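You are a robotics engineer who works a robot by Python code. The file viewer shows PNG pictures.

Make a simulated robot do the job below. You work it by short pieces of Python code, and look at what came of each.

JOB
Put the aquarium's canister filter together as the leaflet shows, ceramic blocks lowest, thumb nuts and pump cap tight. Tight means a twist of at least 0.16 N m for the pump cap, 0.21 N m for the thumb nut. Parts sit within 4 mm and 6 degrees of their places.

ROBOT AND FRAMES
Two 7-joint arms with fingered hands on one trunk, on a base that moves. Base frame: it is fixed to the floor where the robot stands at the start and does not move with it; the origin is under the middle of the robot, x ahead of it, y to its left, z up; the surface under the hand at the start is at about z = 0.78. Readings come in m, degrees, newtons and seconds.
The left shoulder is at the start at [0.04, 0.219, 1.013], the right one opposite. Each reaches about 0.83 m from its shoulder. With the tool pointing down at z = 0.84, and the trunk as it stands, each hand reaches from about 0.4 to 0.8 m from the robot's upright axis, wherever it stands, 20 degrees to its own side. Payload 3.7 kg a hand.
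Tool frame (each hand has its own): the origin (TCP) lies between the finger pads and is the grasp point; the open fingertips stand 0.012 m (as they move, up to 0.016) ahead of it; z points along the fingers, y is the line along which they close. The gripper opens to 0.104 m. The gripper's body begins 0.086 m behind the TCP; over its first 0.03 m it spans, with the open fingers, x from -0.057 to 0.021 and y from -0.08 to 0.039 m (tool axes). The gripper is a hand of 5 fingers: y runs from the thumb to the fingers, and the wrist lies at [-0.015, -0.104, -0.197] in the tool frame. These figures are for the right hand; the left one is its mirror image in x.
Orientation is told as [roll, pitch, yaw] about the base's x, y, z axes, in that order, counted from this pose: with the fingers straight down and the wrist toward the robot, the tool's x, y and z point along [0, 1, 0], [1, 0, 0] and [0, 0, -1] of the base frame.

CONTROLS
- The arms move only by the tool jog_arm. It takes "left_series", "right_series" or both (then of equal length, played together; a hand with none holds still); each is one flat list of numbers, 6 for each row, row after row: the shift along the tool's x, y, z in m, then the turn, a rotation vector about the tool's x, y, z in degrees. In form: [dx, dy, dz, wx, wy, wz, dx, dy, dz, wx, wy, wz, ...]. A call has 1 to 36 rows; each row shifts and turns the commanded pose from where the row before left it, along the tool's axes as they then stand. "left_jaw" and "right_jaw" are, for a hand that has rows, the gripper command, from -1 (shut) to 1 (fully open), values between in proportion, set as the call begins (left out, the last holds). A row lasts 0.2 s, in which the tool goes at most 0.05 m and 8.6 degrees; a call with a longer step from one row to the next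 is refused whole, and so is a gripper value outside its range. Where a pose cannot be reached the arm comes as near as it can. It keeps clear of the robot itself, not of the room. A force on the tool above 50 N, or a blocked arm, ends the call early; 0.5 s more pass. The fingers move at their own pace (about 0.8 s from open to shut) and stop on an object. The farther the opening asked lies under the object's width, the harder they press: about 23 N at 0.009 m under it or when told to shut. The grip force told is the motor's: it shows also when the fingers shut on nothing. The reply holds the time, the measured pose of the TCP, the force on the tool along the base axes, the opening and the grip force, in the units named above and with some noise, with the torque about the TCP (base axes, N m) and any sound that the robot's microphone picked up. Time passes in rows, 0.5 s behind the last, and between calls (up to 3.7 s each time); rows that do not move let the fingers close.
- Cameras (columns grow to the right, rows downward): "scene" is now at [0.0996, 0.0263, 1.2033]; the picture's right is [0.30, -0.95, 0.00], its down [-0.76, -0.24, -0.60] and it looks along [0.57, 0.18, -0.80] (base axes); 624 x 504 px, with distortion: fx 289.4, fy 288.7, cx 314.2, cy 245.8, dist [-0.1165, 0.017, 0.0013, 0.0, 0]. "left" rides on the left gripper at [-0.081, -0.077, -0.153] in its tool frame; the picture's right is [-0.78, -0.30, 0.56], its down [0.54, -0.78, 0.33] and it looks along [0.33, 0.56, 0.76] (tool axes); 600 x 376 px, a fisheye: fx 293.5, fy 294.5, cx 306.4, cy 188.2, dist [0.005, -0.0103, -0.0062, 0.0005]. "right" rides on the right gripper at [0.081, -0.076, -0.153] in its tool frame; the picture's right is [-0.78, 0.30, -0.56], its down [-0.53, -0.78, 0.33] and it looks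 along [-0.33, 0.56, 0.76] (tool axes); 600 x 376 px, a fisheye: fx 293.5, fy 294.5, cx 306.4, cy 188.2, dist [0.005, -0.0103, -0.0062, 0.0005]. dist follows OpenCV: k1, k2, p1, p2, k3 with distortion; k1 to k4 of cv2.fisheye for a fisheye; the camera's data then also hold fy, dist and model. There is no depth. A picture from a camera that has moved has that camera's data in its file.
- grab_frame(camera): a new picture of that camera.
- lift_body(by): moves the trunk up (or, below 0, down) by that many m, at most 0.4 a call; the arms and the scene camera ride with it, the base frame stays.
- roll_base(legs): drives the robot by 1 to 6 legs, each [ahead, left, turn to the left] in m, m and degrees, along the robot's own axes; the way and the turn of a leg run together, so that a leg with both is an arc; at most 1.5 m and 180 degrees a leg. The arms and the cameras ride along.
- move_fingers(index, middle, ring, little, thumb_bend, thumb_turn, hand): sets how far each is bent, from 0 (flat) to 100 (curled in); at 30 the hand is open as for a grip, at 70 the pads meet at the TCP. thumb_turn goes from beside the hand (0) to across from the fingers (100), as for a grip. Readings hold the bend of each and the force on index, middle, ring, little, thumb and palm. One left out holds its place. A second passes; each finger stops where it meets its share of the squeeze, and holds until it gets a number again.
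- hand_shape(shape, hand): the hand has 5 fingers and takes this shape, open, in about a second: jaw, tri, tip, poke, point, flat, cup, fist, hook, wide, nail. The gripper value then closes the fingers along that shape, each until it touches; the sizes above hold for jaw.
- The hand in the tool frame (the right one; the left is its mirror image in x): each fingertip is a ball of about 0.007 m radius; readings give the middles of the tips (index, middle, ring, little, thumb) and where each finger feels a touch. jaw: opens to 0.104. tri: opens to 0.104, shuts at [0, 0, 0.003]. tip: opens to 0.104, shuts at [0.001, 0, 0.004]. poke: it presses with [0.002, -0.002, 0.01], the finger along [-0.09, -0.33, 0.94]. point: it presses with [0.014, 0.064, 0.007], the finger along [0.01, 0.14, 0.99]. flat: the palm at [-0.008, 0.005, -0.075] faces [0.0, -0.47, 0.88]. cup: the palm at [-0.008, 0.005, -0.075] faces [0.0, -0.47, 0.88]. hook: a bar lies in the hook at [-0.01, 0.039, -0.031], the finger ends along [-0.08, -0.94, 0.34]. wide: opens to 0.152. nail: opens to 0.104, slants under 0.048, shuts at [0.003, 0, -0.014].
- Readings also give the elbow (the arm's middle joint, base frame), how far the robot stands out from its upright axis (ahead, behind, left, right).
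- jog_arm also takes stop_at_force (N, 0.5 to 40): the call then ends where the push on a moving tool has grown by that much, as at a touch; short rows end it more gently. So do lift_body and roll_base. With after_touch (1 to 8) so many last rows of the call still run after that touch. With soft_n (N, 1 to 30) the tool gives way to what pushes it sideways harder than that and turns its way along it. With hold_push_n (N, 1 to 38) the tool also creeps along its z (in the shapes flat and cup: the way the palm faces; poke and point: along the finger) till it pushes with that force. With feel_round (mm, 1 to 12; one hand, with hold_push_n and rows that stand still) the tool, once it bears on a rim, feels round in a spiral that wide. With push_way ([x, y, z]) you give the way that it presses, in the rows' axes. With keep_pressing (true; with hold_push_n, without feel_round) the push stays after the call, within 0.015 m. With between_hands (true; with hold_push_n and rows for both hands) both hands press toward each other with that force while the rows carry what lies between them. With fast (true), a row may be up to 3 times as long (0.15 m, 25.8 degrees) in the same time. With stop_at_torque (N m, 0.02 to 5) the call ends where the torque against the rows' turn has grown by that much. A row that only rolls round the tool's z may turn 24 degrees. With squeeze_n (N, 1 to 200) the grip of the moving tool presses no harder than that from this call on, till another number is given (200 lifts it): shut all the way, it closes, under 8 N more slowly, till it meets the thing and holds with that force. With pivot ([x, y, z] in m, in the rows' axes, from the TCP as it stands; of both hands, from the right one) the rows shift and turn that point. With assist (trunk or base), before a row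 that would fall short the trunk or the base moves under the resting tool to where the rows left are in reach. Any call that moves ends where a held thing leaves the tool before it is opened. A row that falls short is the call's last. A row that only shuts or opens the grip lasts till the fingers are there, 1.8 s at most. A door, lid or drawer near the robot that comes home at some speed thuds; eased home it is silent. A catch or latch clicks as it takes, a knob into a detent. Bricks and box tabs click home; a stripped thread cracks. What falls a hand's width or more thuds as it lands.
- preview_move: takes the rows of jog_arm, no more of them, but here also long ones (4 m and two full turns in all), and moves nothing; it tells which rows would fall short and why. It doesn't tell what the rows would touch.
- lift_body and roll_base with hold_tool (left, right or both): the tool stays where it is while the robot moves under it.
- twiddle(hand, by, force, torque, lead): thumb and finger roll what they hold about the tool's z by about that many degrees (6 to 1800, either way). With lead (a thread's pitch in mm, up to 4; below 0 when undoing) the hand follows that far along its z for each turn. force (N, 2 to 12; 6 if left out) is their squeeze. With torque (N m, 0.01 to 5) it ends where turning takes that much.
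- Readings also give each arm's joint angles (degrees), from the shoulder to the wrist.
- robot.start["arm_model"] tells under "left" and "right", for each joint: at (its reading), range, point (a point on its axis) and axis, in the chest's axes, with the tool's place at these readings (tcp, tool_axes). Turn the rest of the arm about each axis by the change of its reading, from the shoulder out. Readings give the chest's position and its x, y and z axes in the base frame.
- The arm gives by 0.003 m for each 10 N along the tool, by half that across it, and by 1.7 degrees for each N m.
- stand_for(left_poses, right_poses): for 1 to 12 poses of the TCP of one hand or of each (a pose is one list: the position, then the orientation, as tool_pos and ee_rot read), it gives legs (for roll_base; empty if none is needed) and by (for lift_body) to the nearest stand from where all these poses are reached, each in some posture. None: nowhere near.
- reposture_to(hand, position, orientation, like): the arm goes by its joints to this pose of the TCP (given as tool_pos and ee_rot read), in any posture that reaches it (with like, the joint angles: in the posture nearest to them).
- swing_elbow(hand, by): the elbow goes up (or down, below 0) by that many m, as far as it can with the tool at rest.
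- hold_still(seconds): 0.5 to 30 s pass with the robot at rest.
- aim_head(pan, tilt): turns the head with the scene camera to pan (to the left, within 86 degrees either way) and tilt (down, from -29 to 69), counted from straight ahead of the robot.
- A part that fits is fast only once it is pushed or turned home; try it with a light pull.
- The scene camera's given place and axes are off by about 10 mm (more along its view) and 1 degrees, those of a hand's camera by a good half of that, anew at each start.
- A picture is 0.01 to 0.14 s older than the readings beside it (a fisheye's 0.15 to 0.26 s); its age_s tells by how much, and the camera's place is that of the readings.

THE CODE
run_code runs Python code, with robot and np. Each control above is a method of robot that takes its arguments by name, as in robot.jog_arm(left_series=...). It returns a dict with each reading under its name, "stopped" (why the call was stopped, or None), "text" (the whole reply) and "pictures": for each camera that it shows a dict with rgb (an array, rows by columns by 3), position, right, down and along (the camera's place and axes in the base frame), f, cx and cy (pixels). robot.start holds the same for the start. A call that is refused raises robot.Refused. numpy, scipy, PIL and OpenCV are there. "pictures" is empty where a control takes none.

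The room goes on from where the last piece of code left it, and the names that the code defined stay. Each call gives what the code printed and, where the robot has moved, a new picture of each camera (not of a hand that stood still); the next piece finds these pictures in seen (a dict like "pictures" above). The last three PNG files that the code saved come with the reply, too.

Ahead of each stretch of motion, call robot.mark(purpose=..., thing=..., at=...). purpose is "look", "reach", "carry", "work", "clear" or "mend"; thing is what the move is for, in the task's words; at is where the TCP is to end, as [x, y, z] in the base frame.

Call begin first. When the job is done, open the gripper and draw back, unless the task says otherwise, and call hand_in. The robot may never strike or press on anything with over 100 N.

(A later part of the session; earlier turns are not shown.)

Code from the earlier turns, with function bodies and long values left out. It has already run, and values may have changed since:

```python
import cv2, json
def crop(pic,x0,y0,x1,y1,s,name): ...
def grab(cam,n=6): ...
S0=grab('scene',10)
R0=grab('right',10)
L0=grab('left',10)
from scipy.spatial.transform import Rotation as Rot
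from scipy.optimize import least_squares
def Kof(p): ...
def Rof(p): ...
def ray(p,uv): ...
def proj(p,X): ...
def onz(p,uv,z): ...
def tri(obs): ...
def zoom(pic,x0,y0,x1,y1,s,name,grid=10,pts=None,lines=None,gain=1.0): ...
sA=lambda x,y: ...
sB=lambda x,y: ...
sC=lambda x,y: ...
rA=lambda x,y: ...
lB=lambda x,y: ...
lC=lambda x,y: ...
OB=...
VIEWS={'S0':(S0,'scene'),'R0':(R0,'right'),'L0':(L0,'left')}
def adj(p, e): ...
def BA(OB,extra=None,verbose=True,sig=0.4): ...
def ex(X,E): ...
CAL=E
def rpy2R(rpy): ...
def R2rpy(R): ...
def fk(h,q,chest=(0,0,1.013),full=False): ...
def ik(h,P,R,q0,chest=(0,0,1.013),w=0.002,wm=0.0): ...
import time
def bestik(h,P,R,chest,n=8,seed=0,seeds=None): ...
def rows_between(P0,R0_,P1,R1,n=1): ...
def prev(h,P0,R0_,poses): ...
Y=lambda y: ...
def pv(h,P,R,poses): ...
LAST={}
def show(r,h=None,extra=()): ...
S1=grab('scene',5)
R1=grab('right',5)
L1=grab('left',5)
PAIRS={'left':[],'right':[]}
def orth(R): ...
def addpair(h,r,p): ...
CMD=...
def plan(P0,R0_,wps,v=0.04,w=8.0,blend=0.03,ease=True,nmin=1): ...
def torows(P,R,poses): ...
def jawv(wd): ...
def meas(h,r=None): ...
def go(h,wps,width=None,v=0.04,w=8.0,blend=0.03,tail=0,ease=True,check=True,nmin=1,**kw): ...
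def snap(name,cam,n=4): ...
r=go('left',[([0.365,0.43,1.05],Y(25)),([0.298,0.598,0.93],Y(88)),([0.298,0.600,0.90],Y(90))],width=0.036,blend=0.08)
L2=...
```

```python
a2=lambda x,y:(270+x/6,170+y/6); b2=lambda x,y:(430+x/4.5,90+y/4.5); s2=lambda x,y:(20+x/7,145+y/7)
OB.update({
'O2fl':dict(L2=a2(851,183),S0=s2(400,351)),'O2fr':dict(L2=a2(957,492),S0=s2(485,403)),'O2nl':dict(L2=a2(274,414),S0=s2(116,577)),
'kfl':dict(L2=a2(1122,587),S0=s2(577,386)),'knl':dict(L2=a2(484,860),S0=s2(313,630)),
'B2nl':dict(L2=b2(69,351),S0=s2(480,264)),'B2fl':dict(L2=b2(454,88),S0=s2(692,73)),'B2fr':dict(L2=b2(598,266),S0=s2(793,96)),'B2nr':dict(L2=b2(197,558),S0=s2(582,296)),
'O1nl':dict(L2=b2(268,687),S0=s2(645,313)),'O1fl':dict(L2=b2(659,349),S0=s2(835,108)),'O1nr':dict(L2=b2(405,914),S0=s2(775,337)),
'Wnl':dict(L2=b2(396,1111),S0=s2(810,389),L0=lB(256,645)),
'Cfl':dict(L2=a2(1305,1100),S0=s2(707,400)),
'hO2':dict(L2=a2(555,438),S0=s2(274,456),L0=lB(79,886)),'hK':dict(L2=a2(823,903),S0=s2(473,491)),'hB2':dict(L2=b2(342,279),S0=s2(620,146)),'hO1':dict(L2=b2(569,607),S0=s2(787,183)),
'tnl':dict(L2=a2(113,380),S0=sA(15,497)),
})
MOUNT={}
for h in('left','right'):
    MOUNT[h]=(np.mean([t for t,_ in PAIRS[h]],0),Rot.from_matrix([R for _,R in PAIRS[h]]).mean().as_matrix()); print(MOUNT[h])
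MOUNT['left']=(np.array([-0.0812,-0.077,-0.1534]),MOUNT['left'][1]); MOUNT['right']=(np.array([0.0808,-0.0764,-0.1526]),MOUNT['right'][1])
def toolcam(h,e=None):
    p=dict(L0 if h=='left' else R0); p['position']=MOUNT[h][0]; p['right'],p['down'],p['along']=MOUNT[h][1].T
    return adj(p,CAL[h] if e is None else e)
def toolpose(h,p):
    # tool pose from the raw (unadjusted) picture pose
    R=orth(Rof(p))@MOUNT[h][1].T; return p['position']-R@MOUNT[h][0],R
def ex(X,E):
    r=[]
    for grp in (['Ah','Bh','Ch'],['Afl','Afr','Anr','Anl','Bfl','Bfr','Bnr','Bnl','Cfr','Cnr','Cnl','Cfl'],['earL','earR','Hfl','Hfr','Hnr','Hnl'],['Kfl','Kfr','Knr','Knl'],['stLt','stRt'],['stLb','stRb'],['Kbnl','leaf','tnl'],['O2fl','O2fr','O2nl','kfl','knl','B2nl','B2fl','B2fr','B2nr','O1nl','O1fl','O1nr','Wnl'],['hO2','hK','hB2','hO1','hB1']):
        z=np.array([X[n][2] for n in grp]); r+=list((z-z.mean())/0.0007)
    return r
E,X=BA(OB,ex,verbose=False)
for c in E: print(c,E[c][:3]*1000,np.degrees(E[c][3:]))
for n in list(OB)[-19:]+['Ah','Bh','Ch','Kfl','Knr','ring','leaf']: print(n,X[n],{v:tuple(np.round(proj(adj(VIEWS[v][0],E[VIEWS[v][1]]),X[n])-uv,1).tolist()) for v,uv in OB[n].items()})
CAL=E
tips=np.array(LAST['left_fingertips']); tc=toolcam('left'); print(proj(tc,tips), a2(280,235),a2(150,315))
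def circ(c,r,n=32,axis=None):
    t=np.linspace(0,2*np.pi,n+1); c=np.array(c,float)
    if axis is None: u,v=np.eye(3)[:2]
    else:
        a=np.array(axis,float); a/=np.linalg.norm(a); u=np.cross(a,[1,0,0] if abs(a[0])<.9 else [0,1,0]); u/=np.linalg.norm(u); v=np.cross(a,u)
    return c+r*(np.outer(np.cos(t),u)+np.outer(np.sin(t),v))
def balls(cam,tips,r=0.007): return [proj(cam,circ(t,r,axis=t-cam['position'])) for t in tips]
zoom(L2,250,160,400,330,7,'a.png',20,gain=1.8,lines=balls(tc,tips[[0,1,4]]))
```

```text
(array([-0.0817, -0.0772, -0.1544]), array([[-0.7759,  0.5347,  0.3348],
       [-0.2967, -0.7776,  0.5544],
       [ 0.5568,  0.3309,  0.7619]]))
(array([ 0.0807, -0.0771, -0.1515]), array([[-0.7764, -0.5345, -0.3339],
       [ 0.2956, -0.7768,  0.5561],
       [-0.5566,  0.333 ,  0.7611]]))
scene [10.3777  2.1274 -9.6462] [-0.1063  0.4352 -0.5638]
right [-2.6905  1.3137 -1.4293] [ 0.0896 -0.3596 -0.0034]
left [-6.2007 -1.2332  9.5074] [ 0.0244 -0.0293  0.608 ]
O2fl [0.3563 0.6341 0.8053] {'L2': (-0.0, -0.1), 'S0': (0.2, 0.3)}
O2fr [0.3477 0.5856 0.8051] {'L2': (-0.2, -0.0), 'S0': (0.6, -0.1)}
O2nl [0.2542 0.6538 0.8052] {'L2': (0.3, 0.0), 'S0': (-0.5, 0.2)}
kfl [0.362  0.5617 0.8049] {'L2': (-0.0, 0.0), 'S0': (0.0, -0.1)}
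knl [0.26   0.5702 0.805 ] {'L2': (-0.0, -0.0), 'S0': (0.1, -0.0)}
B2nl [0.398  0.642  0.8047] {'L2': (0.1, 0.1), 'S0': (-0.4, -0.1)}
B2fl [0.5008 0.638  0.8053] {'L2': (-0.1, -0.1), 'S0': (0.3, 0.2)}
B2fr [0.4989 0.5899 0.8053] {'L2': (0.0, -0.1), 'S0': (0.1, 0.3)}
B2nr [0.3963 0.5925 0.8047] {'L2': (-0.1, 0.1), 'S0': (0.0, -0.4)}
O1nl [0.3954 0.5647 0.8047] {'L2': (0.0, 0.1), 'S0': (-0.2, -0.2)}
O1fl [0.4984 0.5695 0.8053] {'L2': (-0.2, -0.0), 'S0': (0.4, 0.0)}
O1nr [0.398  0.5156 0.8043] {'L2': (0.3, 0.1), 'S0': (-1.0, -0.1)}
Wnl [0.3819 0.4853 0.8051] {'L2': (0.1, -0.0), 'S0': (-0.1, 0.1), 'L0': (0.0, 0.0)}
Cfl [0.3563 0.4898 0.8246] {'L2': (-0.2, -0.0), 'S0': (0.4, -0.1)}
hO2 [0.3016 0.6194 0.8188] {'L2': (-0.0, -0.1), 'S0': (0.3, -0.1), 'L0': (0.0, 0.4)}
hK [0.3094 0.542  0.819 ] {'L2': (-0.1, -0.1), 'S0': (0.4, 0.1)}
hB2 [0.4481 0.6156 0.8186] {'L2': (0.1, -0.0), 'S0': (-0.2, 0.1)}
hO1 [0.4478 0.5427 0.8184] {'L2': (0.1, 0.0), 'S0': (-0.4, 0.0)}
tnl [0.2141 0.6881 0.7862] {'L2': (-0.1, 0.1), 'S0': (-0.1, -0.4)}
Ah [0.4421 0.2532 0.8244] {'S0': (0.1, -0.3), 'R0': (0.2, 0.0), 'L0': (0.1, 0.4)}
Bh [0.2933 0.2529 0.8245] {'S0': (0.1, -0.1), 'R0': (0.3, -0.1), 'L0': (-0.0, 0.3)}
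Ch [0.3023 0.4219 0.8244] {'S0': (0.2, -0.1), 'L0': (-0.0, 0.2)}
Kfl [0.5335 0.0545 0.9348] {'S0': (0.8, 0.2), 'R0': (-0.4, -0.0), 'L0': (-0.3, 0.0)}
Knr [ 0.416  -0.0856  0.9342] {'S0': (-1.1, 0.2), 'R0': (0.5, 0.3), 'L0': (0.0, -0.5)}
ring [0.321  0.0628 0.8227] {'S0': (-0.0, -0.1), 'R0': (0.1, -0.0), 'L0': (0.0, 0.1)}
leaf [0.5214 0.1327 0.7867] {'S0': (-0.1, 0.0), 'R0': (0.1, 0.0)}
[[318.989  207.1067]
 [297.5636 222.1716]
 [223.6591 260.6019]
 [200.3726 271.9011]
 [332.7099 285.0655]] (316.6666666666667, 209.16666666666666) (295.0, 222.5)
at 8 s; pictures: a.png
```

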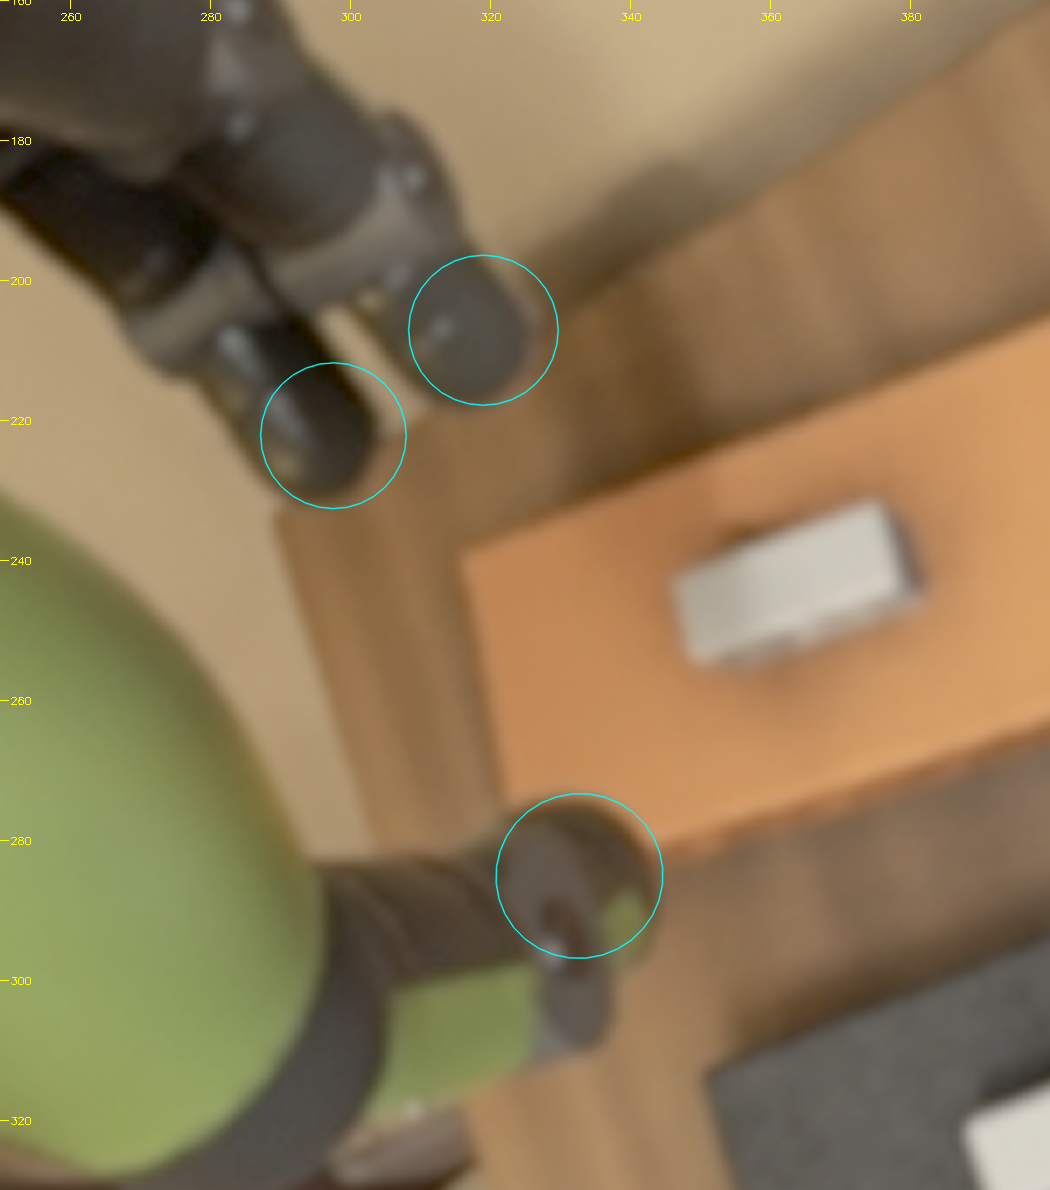

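```python
def V(name): return adj(VIEWS[name][0],CAL[VIEWS[name][1]])
def gray(p): return cv2.cvtColor(p['rgb'],cv2.COLOR_RGB2GRAY).astype(np.float32)
def ortho(p,c,half,res,z=None,yaw=0):
    # top-down resample round c: rows run toward -x, columns toward -y
    n=int(round(half/res)); g=np.arange(-n,n+1)*res
    U,Vv=np.meshgrid(g,g); Rz=Rot.from_euler('z',yaw,degrees=True).as_matrix()
    Xw=np.stack([-Vv,-U,0*U],-1).reshape(-1,3)@Rz.T+np.array([c[0],c[1],c[2] if z is None else z])
    uv=proj(p,Xw).reshape(U.shape+(2,)).astype(np.float32)
    return cv2.remap(p['rgb'],uv[...,0],uv[...,1],cv2.INTER_CUBIC)
def match(n,va,vb,half=0.008,search=0.012,res=0.0004):
    A,B=V(va),V(vb); c=onz(A,OB[n][va],X[n][2])
    uvb=proj(B,c); H,W=B['rgb'].shape[:2]
    if not(8<uvb[0]<W-8 and 8<uvb[1]<H-8): return None,0
    a=ortho(A,c,half,res).astype(np.float32); b=ortho(B,c,half+search,res).astype(np.float32)
    a=cv2.GaussianBlur(a,(0,0),1.5); b=cv2.GaussianBlur(b,(0,0),1.5)
    m=cv2.matchTemplate(b,a,cv2.TM_CCOEFF_NORMED); i,j=np.unravel_index(m.argmax(),m.shape)
    if i in(0,m.shape[0]-1) or j in(0,m.shape[1]-1): return None,0
    di=.5*(m[i-1,j]-m[i+1,j])/(m[i-1,j]-2*m[i,j]+m[i+1,j]); dj=.5*(m[i,j-1]-m[i,j+1])/(m[i,j-1]-2*m[i,j]+m[i,j+1])
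    k=(m.shape[0]-1)/2; Xb=c+np.array([-(i+di-k)*res,-(j+dj-k)*res,0])
    return tuple(proj(B,Xb)),float(m[i,j])
for va,vb in(('S0','S1'),('R0','R1'),('S0','S2')):
    out=[]
    for n in OB:
        if va in OB[n] and n not in('stLb','stRb','stLt','stRt','shaft','Kbnl'):
            uv,sc=match(n,va,vb)
            if uv and sc>0.9: OB[n][vb]=uv; out.append((n,round(sc,2)))
    print(va,vb,len(out))
E,X=BA(OB,ex,verbose=False); CAL=E
def report(names=None,thr=0.0):
    for c in CAL: print(c,CAL[c][:3]*1000,np.degrees(CAL[c][3:]))
    res={}
    for n in OB:
        d={v:np.round(proj(V(v),X[n])-uv,1) for v,uv in OB[n].items()}
        for v in d: res.setdefault(v,[]).append(d[v])
        if (names and n in names) or (thr and max(np.abs(x).max() for x in d.values())>thr): print(n,X[n],{v:tuple(x.tolist()) for v,x in d.items()})
    print({v:(np.mean(x,0).round(2).tolist(),np.std(x,0).round(2).tolist()) for v,x in res.items()})
report(['Ah','Bh','Ch','Kfl','Knr','ring','leaf','hO2','O2fl','earL','earR','stLt','stRt','tnl'],1.3)
tc=toolcam('left'); print(proj(tc,tips)[[0,1,4]])
```

```text
S0 S1 36
R0 R1 22
S0 S2 39
scene [ 10.9755   4.3419 -10.279 ] [ 0.0682  0.5605 -0.697 ]
right [-0.3475  1.311   0.1419] [ 0.1035 -0.5205 -0.0155]
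left [-6.1102 -0.6759  9.6966] [0.1095 0.0178 0.4617]
Ah [0.4433 0.253  0.822 ] {'S0': (-0.0, -0.2), 'R0': (0.1, 0.1), 'L0': (-0.0, 0.5), 'S1': (0.3, -0.1), 'R1': (-0.2, -0.1), 'S2': (0.2, -0.1)}
Bh [0.2937 0.2524 0.8222] {'S0': (-0.1, -0.1), 'R0': (0.3, 0.0), 'L0': (-0.1, 0.5), 'S1': (0.2, -0.0), 'R1': (0.1, -0.1), 'S2': (0.2, 0.0)}
Ch [0.3023 0.4221 0.8219] {'S0': (-0.0, -0.1), 'L0': (-0.1, 0.5), 'S1': (0.2, -0.1), 'S2': (0.3, -0.1)}
earL [0.3165 0.1491 0.7999] {'S0': (-0.1, -0.0), 'R0': (0.2, -0.2), 'L0': (0.0, 0.2), 'S1': (0.1, 0.2), 'R1': (-0.1, -0.2), 'S2': (0.1, 0.1)}
earR [ 0.3273 -0.026   0.8   ] {'S0': (0.0, -0.1), 'R0': (0.2, -0.1), 'L0': (-0.2, 0.7), 'S1': (0.1, 0.1), 'R1': (0.2, -0.1), 'S2': (0.1, 0.0)}
ring [0.3221 0.0612 0.8201] {'S0': (-0.0, -0.1), 'R0': (0.2, -0.2), 'L0': (-0.1, 0.1), 'R1': (-0.1, 0.4)}
Kfl [0.5354 0.0529 0.9336] {'S0': (0.9, 0.4), 'R0': (-0.2, -0.1), 'L0': (-0.1, -0.1), 'R1': (-0.4, -0.2)}
Knr [ 0.4174 -0.0877  0.9329] {'S0': (-1.2, 0.2), 'R0': (0.5, 0.3), 'L0': (-0.0, -0.5)}
stLt [0.4766 0.0705 0.9591] {'S0': (0.3, -0.1), 'R0': (-0.0, 0.2), 'L0': (-0.4, 0.2)}
stRt [ 0.4763 -0.1045  0.959 ] {'S0': (0.1, -0.3), 'R0': (0.2, -0.2), 'L0': (0.2, 0.6)}
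leaf [0.5231 0.1314 0.7844] {'S0': (-0.1, 0.3), 'R0': (0.3, 0.1), 'S1': (-0.0, -0.0), 'R1': (-0.2, -0.3), 'S2': (0.1, -0.1)}
O2fl [0.3565 0.6349 0.8031] {'L2': (0.0, -0.1), 'S0': (-0.1, 0.1), 'S1': (0.1, 0.2), 'S2': (0.2, 0.1)}
hO2 [0.302  0.6195 0.8172] {'L2': (0.6, 0.0), 'S0': (0.2, -0.5), 'L0': (-0.2, 0.3), 'S1': (-0.4, 0.6), 'S2': (-0.7, 0.8)}
hK [0.3088 0.5423 0.8167] {'L2': (-0.7, -0.1), 'S0': (-0.0, 0.2), 'S1': (1.6, -1.2), 'S2': (0.7, -0.2)}
tnl [0.2133 0.6889 0.7833] {'L2': (0.2, 0.4), 'S0': (-0.7, -0.3), 'S1': (-0.1, -0.3), 'S2': (-0.1, -0.2)}
{'S0': ([-0.09, 0.01], [0.35, 0.26]), 'R0': ([0.05, 0.02], [0.28, 0.21]), 'L0': ([-0.01, 0.0], [0.25, 0.38]), 'S1': ([0.12, -0.01], [0.34, 0.27]), 'R1': ([-0.08, -0.03], [0.2, 0.18]), 'S2': ([0.06, 0.02], [0.29, 0.26]), 'L2': ([0.01, 0.01], [0.35, 0.14])}
[[318.5704 206.7431]
 [297.0862 221.7949]
 [332.1201 284.7841]]
at 8 s; pictures: none, as the robot has not moved
```

```python
def sync(h):
    # measured tool pose from the hand camera's picture pose (less noisy than the plain reading)
    p=robot.grab_frame(camera=h)['pictures'][h]; return toolpose(h,p)
P,R=sync('left'); print(P,R2rpy(R),P-CMD['left'][0])
CMD['left']=(P,R)
robot.mark(purpose='reach',thing='ceramic block',at=[0.302,0.619,0.815])
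r=go('left',[([0.3018,0.6194,0.85],Y(79.5)),([0.3018,0.6194,0.835],Y(79.5))],v=0.025)
P,R=sync('left'); print(P,R2rpy(R),P-CMD['left'][0],r['stands out'])
L3=snap('L3','left')
def rect(c,lx,ly,yaw,z=None,n=6):
    Rz=Rot.from_euler('z',yaw,degrees=True).as_matrix(); c=np.array(c,float).copy()
    if z is not None: c[2]=z
    k=np.array([[1,1],[1,-1],[-1,-1],[-1,1],[1,1.]])*[lx/2,ly/2]
    pts=np.concatenate([np.linspace(k[i],k[i+1],n,endpoint=False) for i in range(4)]+[k[-1:]])
    return np.c_[pts,np.zeros(len(pts))]@Rz.T+c
zoom(L3,240,150,480,376,5.5,'a.png',20,gain=1.5,pts=[proj(L3,X[n]) for n in('O2fl','O2fr','O2nl','hO2','kfl','knl','hK','tnl','B2nl','B2nr')])
```

```text
[0.3    0.6012 0.9026] [ 0.157  -0.0146 89.7727] [0.002  0.0012 0.0026]
t=9.8 | stopped=None | tool_pos=[0.2981, 0.6169, 0.8356] | ee_rot=[-0.2, 0.4, 80.2] | force=[-0.2, -0.3, -0.3] | wrist_torque=[-0.02, 0.01, 0.01] | gripper_width=0.0354 | grasp_force=0.1 | finger forces=[0.1, 0.0, 0.0, 0.1, 0.0, 0.0] | joint angles=[26.4, 97.5, -65.3, 104.6, 42.8, -59.7, 116.1] | elbow=[0.0379, 0.5339, 1.2206]
   NEW {"left joints allow a turn about the tool's z of": [360.0, -110.0]}
   meas-cmd mm [-3.7 -2.5  0.6] deg [-0.43 -0.13  0.7 ] rows 5
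[0.2986 0.6172 0.8337] [-0.1459  0.2417 80.1045] [-0.0032 -0.0022 -0.0013] [0.503, 0.322, 0.682, 0.349]
at 10 s; pictures: scene, left, a.png
```

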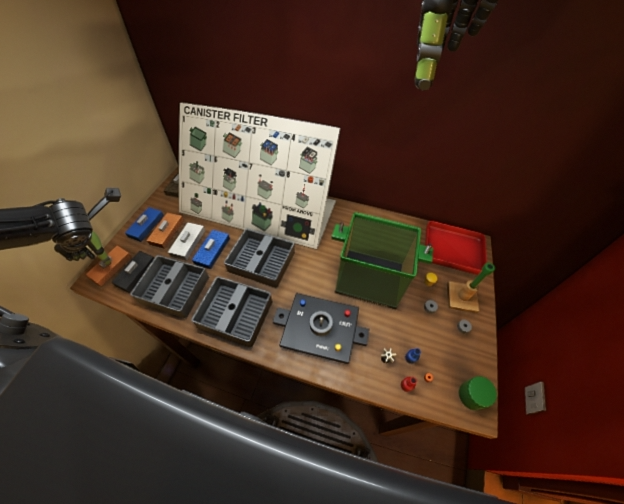

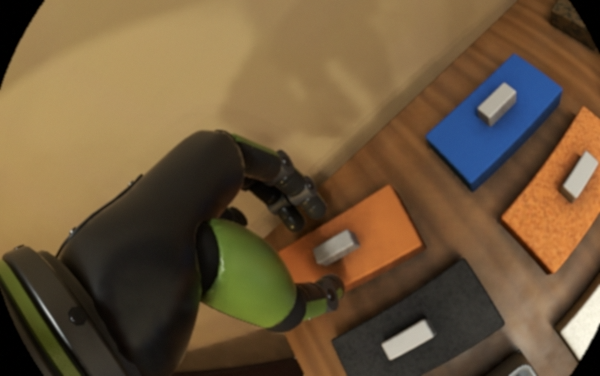

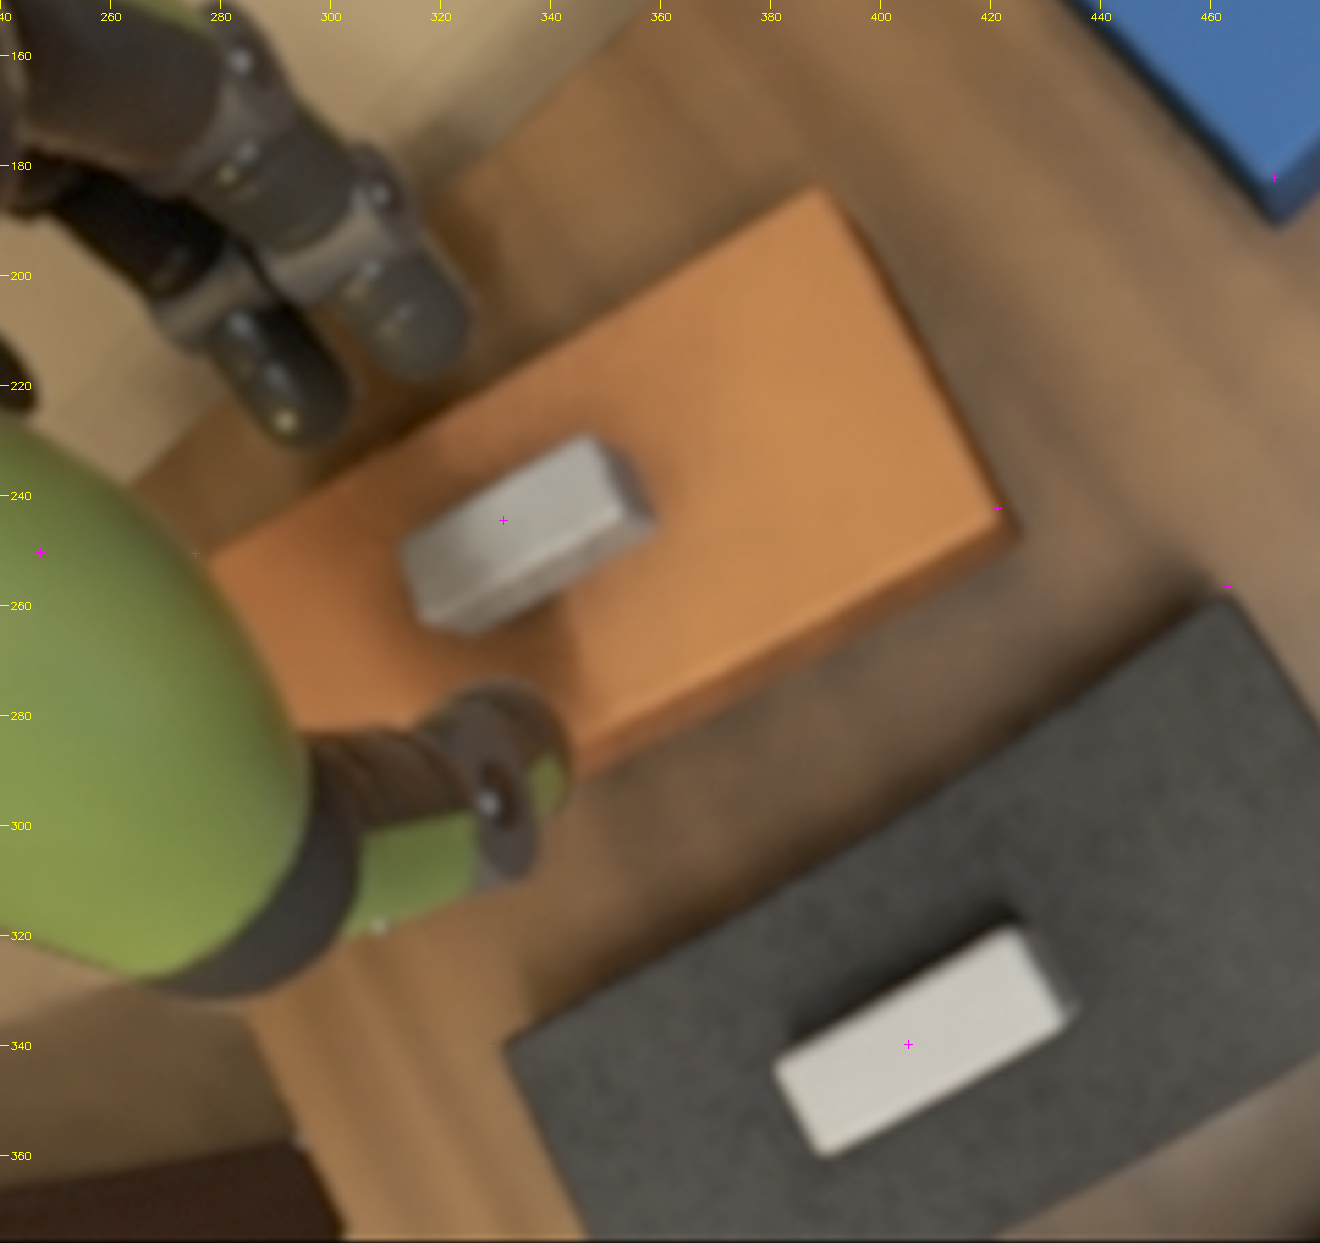

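```python
a3=lambda x,y:(240+x/5.5,150+y/5.5)
for n,uv in dict(O2fl=(820,183),O2fr=(1000,514),O2nl=(208,558),hO2=(508,528),kfl=(1226,593),knl=(499,1046),hK=(920,1043)).items(): OB[n]['L3']=a3(*uv)
for n in('B2nl','B2fl','B2fr','B2nr','O1nl','O1nr','hB2','hO1'):
    uv,sc=match(n,'L2','L3',half=0.006 if n[0]!='h' else 0.016,search=0.006)
    if uv and sc>0.9: OB[n]['L3']=uv
for n in('hO2','hK'):
    for v in('S1','S2'): OB[n].pop(v,None)
VE={}
from scipy.sparse import lil_matrix
TIPOBS=[]
def BA(OB,extra=None,sig=0.4,vs=(0.0006,0.12)):
    names=list(OB); cams=['scene','right','left']
    X0=np.array([X[n] if n in X else tri([(V(v),uv) for v,uv in OB[n].items()])[0] for n in names])
    sg={'scene':np.r_[.006,.006,.012,[np.radians(.7)]*3],'right':np.r_[.004,.004,.007,[np.radians(.4)]*3],'left':np.r_[.004,.004,.007,[np.radians(.4)]*3]}
    byv={}
    for i,n in enumerate(names):
        for v,uv in OB[n].items(): byv.setdefault(v,[]).append((i,uv))
    vl=list(byv); nv=len(vl); sv=np.r_[[vs[0]]*3,[np.radians(vs[1])]*3]; o=18+6*nv
    idx={v:[i for i,_ in l] for v,l in byv.items()}; uvs={v:np.array([uv for _,uv in l]) for v,l in byv.items()}
    def f(x):
        E={c:x[6*i:6*i+6] for i,c in enumerate(cams)}; Xx=x[o:].reshape(-1,3); r=[E[c]/sg[c] for c in cams]
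        for k,v in enumerate(vl):
            ev=x[18+6*k:24+6*k]; r.append(ev/sv)
            q=adj(VIEWS[v][0],E[VIEWS[v][1]]+ev)
            r.append(((proj(q,Xx[idx[v]]).reshape(-1,2)-uvs[v])/sig).ravel())
        for h,t,uv,s in TIPOBS: r.append((proj(toolcam(h,E[h]),t)-uv)/s)
        if extra: r.append(np.array(extra(dict(zip(names,Xx)),E)).ravel())
        return np.concatenate(r)
    s=least_squares(f,np.r_[np.concatenate([CAL[c] for c in cams]),np.concatenate([VE.get(v,np.zeros(6)) for v in vl]),X0.ravel()],loss='soft_l1',f_scale=2.5,x_scale=0.01,max_nfev=25)
    for k,v in enumerate(vl): VE[v]=s.x[18+6*k:24+6*k]
    C=np.linalg.inv(s.jac.T@s.jac); print('sd mm',(np.sqrt(np.diag(C))[:18].reshape(3,6)*[1e3,1e3,1e3,57,57,57]).round(2).tolist())
    return {c:s.x[6*i:6*i+6] for i,c in enumerate(cams)},dict(zip(names,s.x[o:].reshape(-1,3)))
def V(name): return adj(VIEWS[name][0],CAL[VIEWS[name][1]]+VE.get(name,np.zeros(6)))
TIPOBS+=[('left',tips[0],np.array([316.7,209.2]),2.0),('left',tips[1],np.array([295.0,222.5]),2.0)]
t0=time.time(); E,X=BA(OB,ex); CAL=E; print(time.time()-t0)
report(['Ch','leaf','hO2','O2fl','O2nl','O2fr','stLt','stRt','tnl'],1.3)
for v in VE: print(v,(VE[v][:3]*1000).round(1),np.degrees(VE[v][3:]).round(2))
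def intool(h,view,Xw):
    p=V(view); tc=toolcam(h); c=Rof(p).T@(np.array(Xw)-p['position']).T
    return (Rof(tc)@c).T+tc['position']
print('handle in tool',intool('left','L3',X['hO2']))
```

```text
sd mm [[1.82, 1.82, 2.57, 0.13, 0.18, 0.21], [2.01, 1.8, 2.38, 0.22, 0.18, 0.2], [1.03, 1.01, 2.27, 0.19, 0.18, 0.22]]
1.5790820121765137
scene [13.2492  4.2554 -8.7312] [-0.0762  0.4612 -0.5894]
right [-1.0071  1.0515  1.4035] [-0.0178 -0.3864 -0.0341]
left [-4.8737 -2.2834 10.5725] [-0.0284  0.0493  0.5447]
Ch [0.3031 0.4221 0.8194] {'S0': (0.1, -0.1), 'L0': (-0.0, 0.4), 'S1': (0.1, -0.1), 'S2': (0.2, -0.1)}
stLt [0.4774 0.0693 0.9565] {'S0': (0.2, -0.2), 'R0': (0.1, 0.3), 'L0': (-0.5, 0.3)}
stRt [ 0.477  -0.1061  0.9563] {'S0': (0.2, -0.4), 'R0': (0.0, -0.2), 'L0': (0.2, 0.6)}
leaf [0.5237 0.1302 0.7815] {'S0': (0.0, 0.2), 'R0': (0.1, 0.1), 'S1': (-0.1, -0.1), 'R1': (-0.2, -0.2), 'S2': (0.1, -0.2)}
O2fl [0.3575 0.6353 0.8004] {'L2': (0.1, 0.1), 'S0': (0.1, 0.3), 'S1': (0.1, 0.2), 'S2': (0.2, 0.1), 'L3': (-0.2, -0.2)}
O2fr [0.3488 0.587  0.8   ] {'L2': (-0.5, -0.3), 'S0': (0.4, -0.1), 'S1': (0.4, -0.1), 'S2': (0.5, -0.3), 'L3': (-0.0, 0.2)}
O2nl [0.2548 0.6552 0.8001] {'L2': (0.7, -0.1), 'S0': (-0.4, 0.2), 'L3': (-0.2, 0.1)}
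hO2 [0.3024 0.6207 0.8141] {'L2': (0.1, -0.1), 'S0': (0.2, -0.1), 'L0': (0.0, 0.5), 'L3': (-0.0, 0.0)}
tnl [0.214  0.6896 0.7808] {'L2': (-0.0, 0.2), 'S0': (-0.2, -0.2), 'S1': (-0.1, -0.2), 'S2': (-0.0, -0.2)}
{'S0': ([-0.01, -0.0], [0.32, 0.24]), 'R0': ([-0.01, -0.0], [0.27, 0.21]), 'L0': ([0.01, -0.0], [0.28, 0.37]), 'S1': ([-0.01, -0.0], [0.23, 0.17]), 'R1': ([-0.0, -0.0], [0.21, 0.17]), 'S2': ([-0.01, 0.0], [0.25, 0.24]), 'L2': ([0.01, -0.01], [0.26, 0.17]), 'L3': ([-0.01, 0.0], [0.15, 0.13])}
S0 [-0.1  0.1 -0.1] [-0.03 -0.03  0.01]
R0 [-0.2  0.1  0.3] [-0.02  0.01 -0.01]
L0 [0.1 0.  0.1] [ 0.02 -0.01  0.07]
S1 [ 0.1 -0.   0. ] [0.01 0.02 0.  ]
R1 [ 0.2 -0.1 -0.3] [ 0.02 -0.04  0.01]
S2 [ 0.1 -0.   0. ] [ 0.02  0.01 -0.02]
L2 [0.4 0.3 0.9] [-0.06  0.04 -0.01]
L3 [-0.6 -0.5 -1. ] [ 0.05 -0.02 -0.01]
handle in tool [-0.0029  0.004   0.0209]
at 10 s; pictures: none, as the robot has not moved
```

```python
CMD['left']=(np.array([0.299,0.6172,0.8345]),rpy2R([-0.12,0.25,80.05]))
P,R=CMD['left']; hnd=P+R@intool('left','L3',X['hO2']); print(hnd)
r=go('left',[(hnd+[0,0,0.012],Y(79.3)),(hnd+[0,0,-0.001],Y(79.3))],v=0.008,blend=0.004)
def grip(h,width=0.0,sq=12,n=1,**kw):
    r=robot.jog_arm(**{h+'_series':[0.]*6*n,h+'_jaw':jawv(width)},squeeze_n=sq,**kw); show(r,h,[h+'_fingertips']); return r
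if abs(r['left_force'][2])<3:
    r=grip('left',0,12)
L4=snap('L4','left')
zoom(L4,240,150,480,376,5.5,'a.png',20,gain=1.5)
```

```text
[0.3026 0.6206 0.8136]
t=11.2 | stopped=None | tool_pos=[0.3026, 0.6214, 0.8133] | ee_rot=[-0.3, -0.3, 78.9] | force=[0.4, 0.3, 0.3] | wrist_torque=[0.0, 0.0, 0.02] | gripper_width=0.0354 | grasp_force=0.0 | finger forces=[0.1, 0.1, 0.0, 0.0, 0.0, 0.0] | joint angles=[25.4, 94.4, -66.1, 101.5, 39.7, -58.1, 117.1] | elbow=[0.0444, 0.5355, 1.2026]
   NEW {"left joints allow a turn about the tool's z of": [360.0, -120.0]}
   meas-cmd mm [-0.   0.8  0.7] deg [ 0.24 -0.35 -0.4 ] rows 5
t=12.7 | stopped=None | tool_pos=[0.3031, 0.6215, 0.8137] | ee_rot=[-0.4, -0.3, 79.0] | force=[0.3, -0.3, 1.6] | wrist_torque=[0.05, -0.04, 0.0] | gripper_width=0.0055 | grasp_force=12.1 | finger forces=[8.2, 3.8, 0.0, 0.0, 10.6, 0.0] | joint angles=[25.4, 94.4, -66.1, 101.5, 39.7, -58.1, 117.1] | elbow=[0.0444, 0.5355, 1.2026] | fingertips=[[-0.0088, 0.0084, 0.0055], [0.0094, 0.0089, 0.0035], [0.0237, -0.0076, -0.0581], [0.0367, -0.0074, -0.0639], [0.0007, -0.0132, 0.0036]]
   NEW {'left_mean force': [0.17, 0.29, 0.81], 'left_touch': [[-0.008, 0.0062, 0.0056], [0.0095, 0.0038, 0.0036], None, None, [0.0004, -0.008, 0.003]], 'right_mean force': [0.33, 0.03, -0.13], "left joints allow a turn about the tool's z of": [360.0, -120.0]}
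at 13 s; pictures: scene, left, a.png
```

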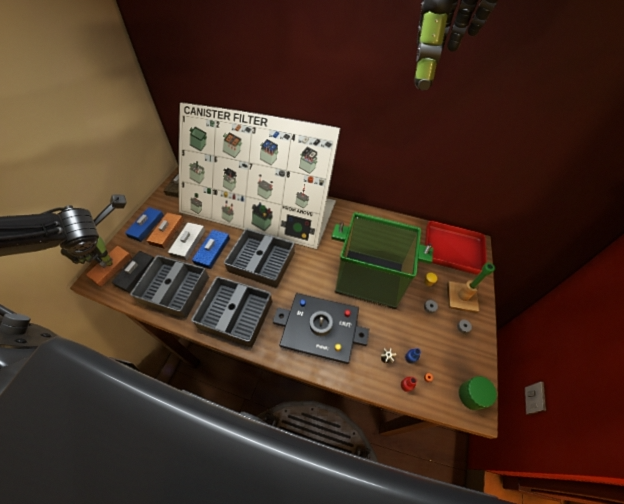

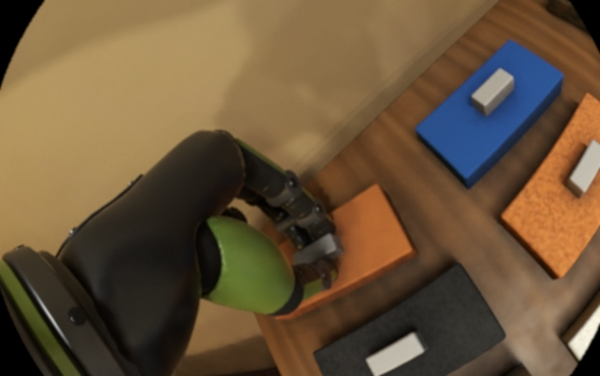

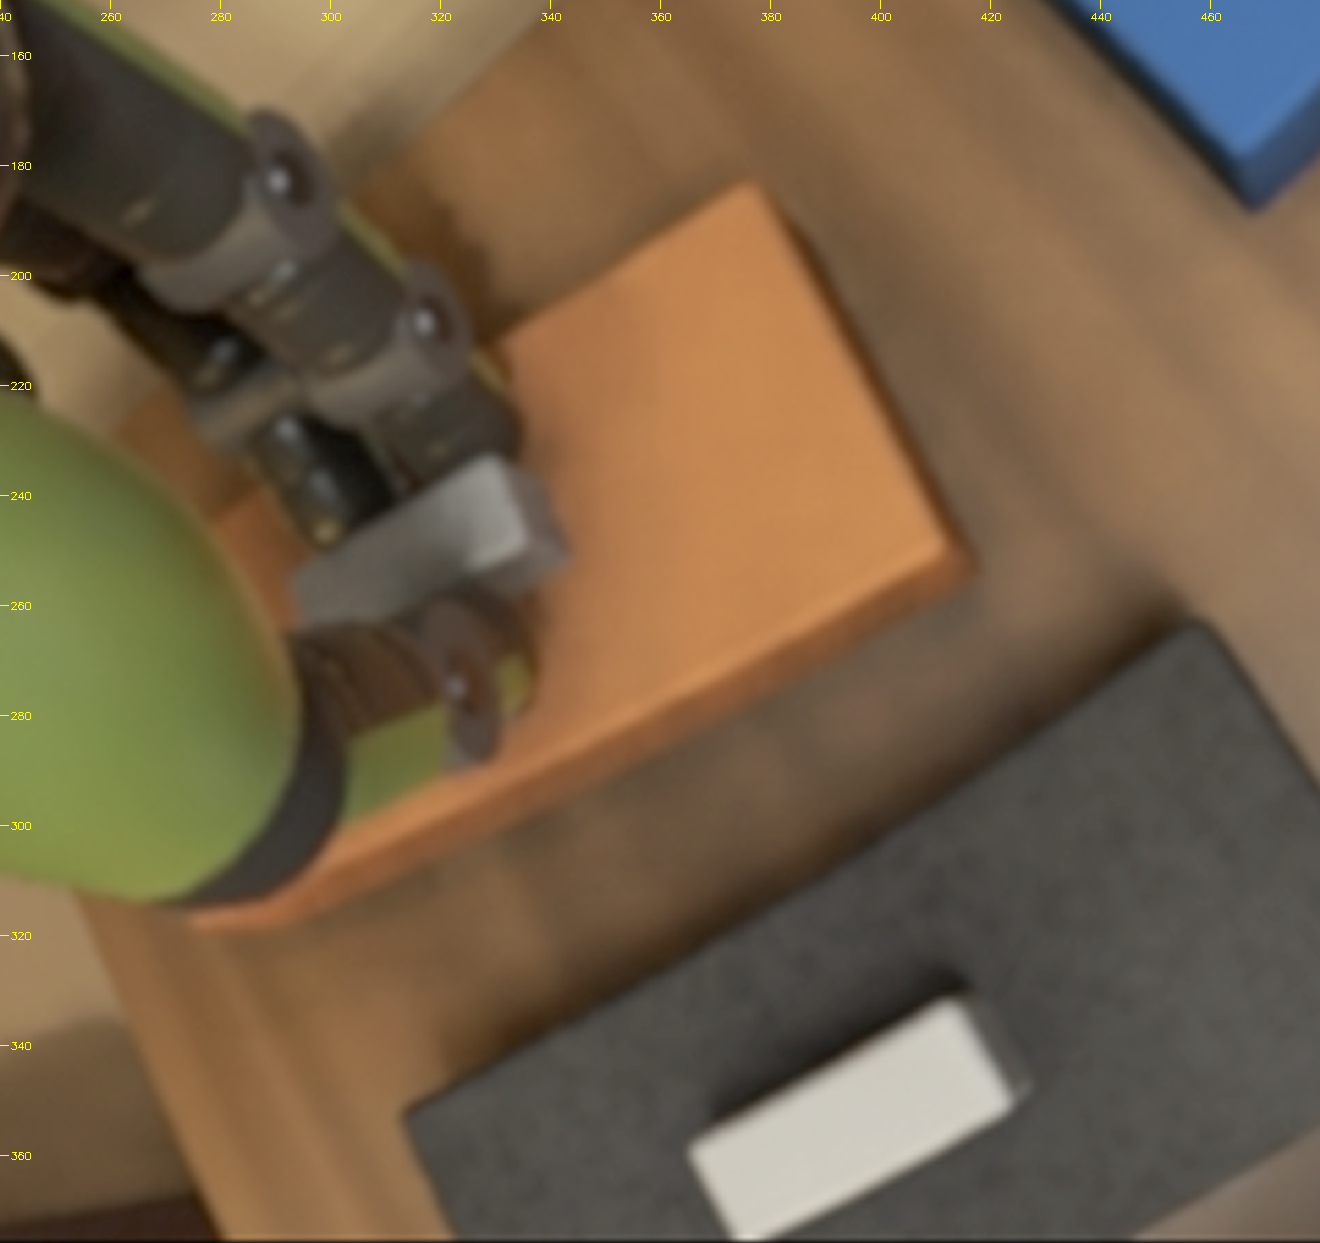

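```python
def rfit(names):
    fl,fr,nr,nl=[X[n] for n in names]; c=(fl+fr+nr+nl)/4
    a=(fl+fr-nr-nl)/2; b=(fl+nl-fr-nr)/2
    return c,np.linalg.norm(a),np.linalg.norm(b),np.degrees(np.arctan2(a[1],a[0])),np.degrees(np.arctan2(-b[0],b[1]))
for k in('A','B','C','K','H','B2'): print(k,rfit([k+s for s in('fl','fr','nr','nl')]))
yawC=1.5; cC=X['Ch'].copy()
def Rz(a): return Rot.from_euler('z',a,degrees=True).as_matrix()
bay=cC+Rz(yawC)@[0,0.039,0]; print(bay)
P,R=CMD['left']
robot.mark(purpose='carry',thing='ceramic block',at=[bay[0],bay[1]+0.0015,0.817])
r=go('left',[(P+[0,0,0.062],R),([bay[0],bay[1]+0.0015,0.878],Y(90+yawC)),([bay[0],bay[1]+0.0015,0.862],Y(90+yawC))],v=0.03,blend=0.03)
L5=snap('L5','left')
zoom(L5,200,100,560,376,4,'a.png',20,gain=1.5)
```

```text
A (array([0.4437, 0.2516, 0.8191]), np.float64(0.11242617463053507), np.float64(0.13310984604049106), np.float64(-1.910078820314216), np.float64(-2.077415350808629))
B (array([0.294 , 0.251 , 0.8195]), np.float64(0.11357647545530603), np.float64(0.1324772716135303), np.float64(-0.34301843047964886), np.float64(-0.14455573500726152))
C (array([0.3027, 0.4214, 0.8197]), np.float64(0.11343923890017532), np.float64(0.134264001794311), np.float64(1.397306082572017), np.float64(1.511677089281969))
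K (array([ 0.4772, -0.019 ,  0.9305]), np.float64(0.1196164642125592), np.float64(0.14046762766763687), np.float64(0.23790233367151606), np.float64(0.48629261410681723))
H (array([0.322 , 0.0601, 0.7969]), np.float64(0.12456663477031163), np.float64(0.14420681482003178), np.float64(3.610516664483012), np.float64(3.649964649378709))
B2 (array([0.4506, 0.6172, 0.7999]), np.float64(0.10407823998593287), np.float64(0.049596027605487376), np.float64(-1.6967004144520925), np.float64(-2.098826961997837))
[0.3021 0.4611 0.8194]
t=15.1 | stopped=None | tool_pos=[0.2994, 0.4633, 0.8614] | ee_rot=[0.1, -0.2, 91.3] | force=[-0.3, 0.8, -0.6] | wrist_torque=[-0.02, -0.01, -0.01] | gripper_width=0.0051 | grasp_force=12.5 | finger forces=[7.0, 5.4, 0.1, 0.0, 12.6, 0.0] | joint angles=[29.5, 84.2, -56.5, 126.3, 43.5, -99.1, 137.1] | elbow=[0.0727, 0.5322, 1.1555]
   NEW {'left_touch': [[-0.0099, 0.0044, 0.0052], [0.008, 0.0046, 0.0046], None, None, [0.0004, -0.0084, 0.0027]], "left joints allow a turn about the tool's z of": [180.0, -50.0]}
   meas-cmd mm [-2.7  0.7 -0.6] deg [ 0.2  0.1 -0.2] rows 9
at 15 s; pictures: scene, left, a.png
```

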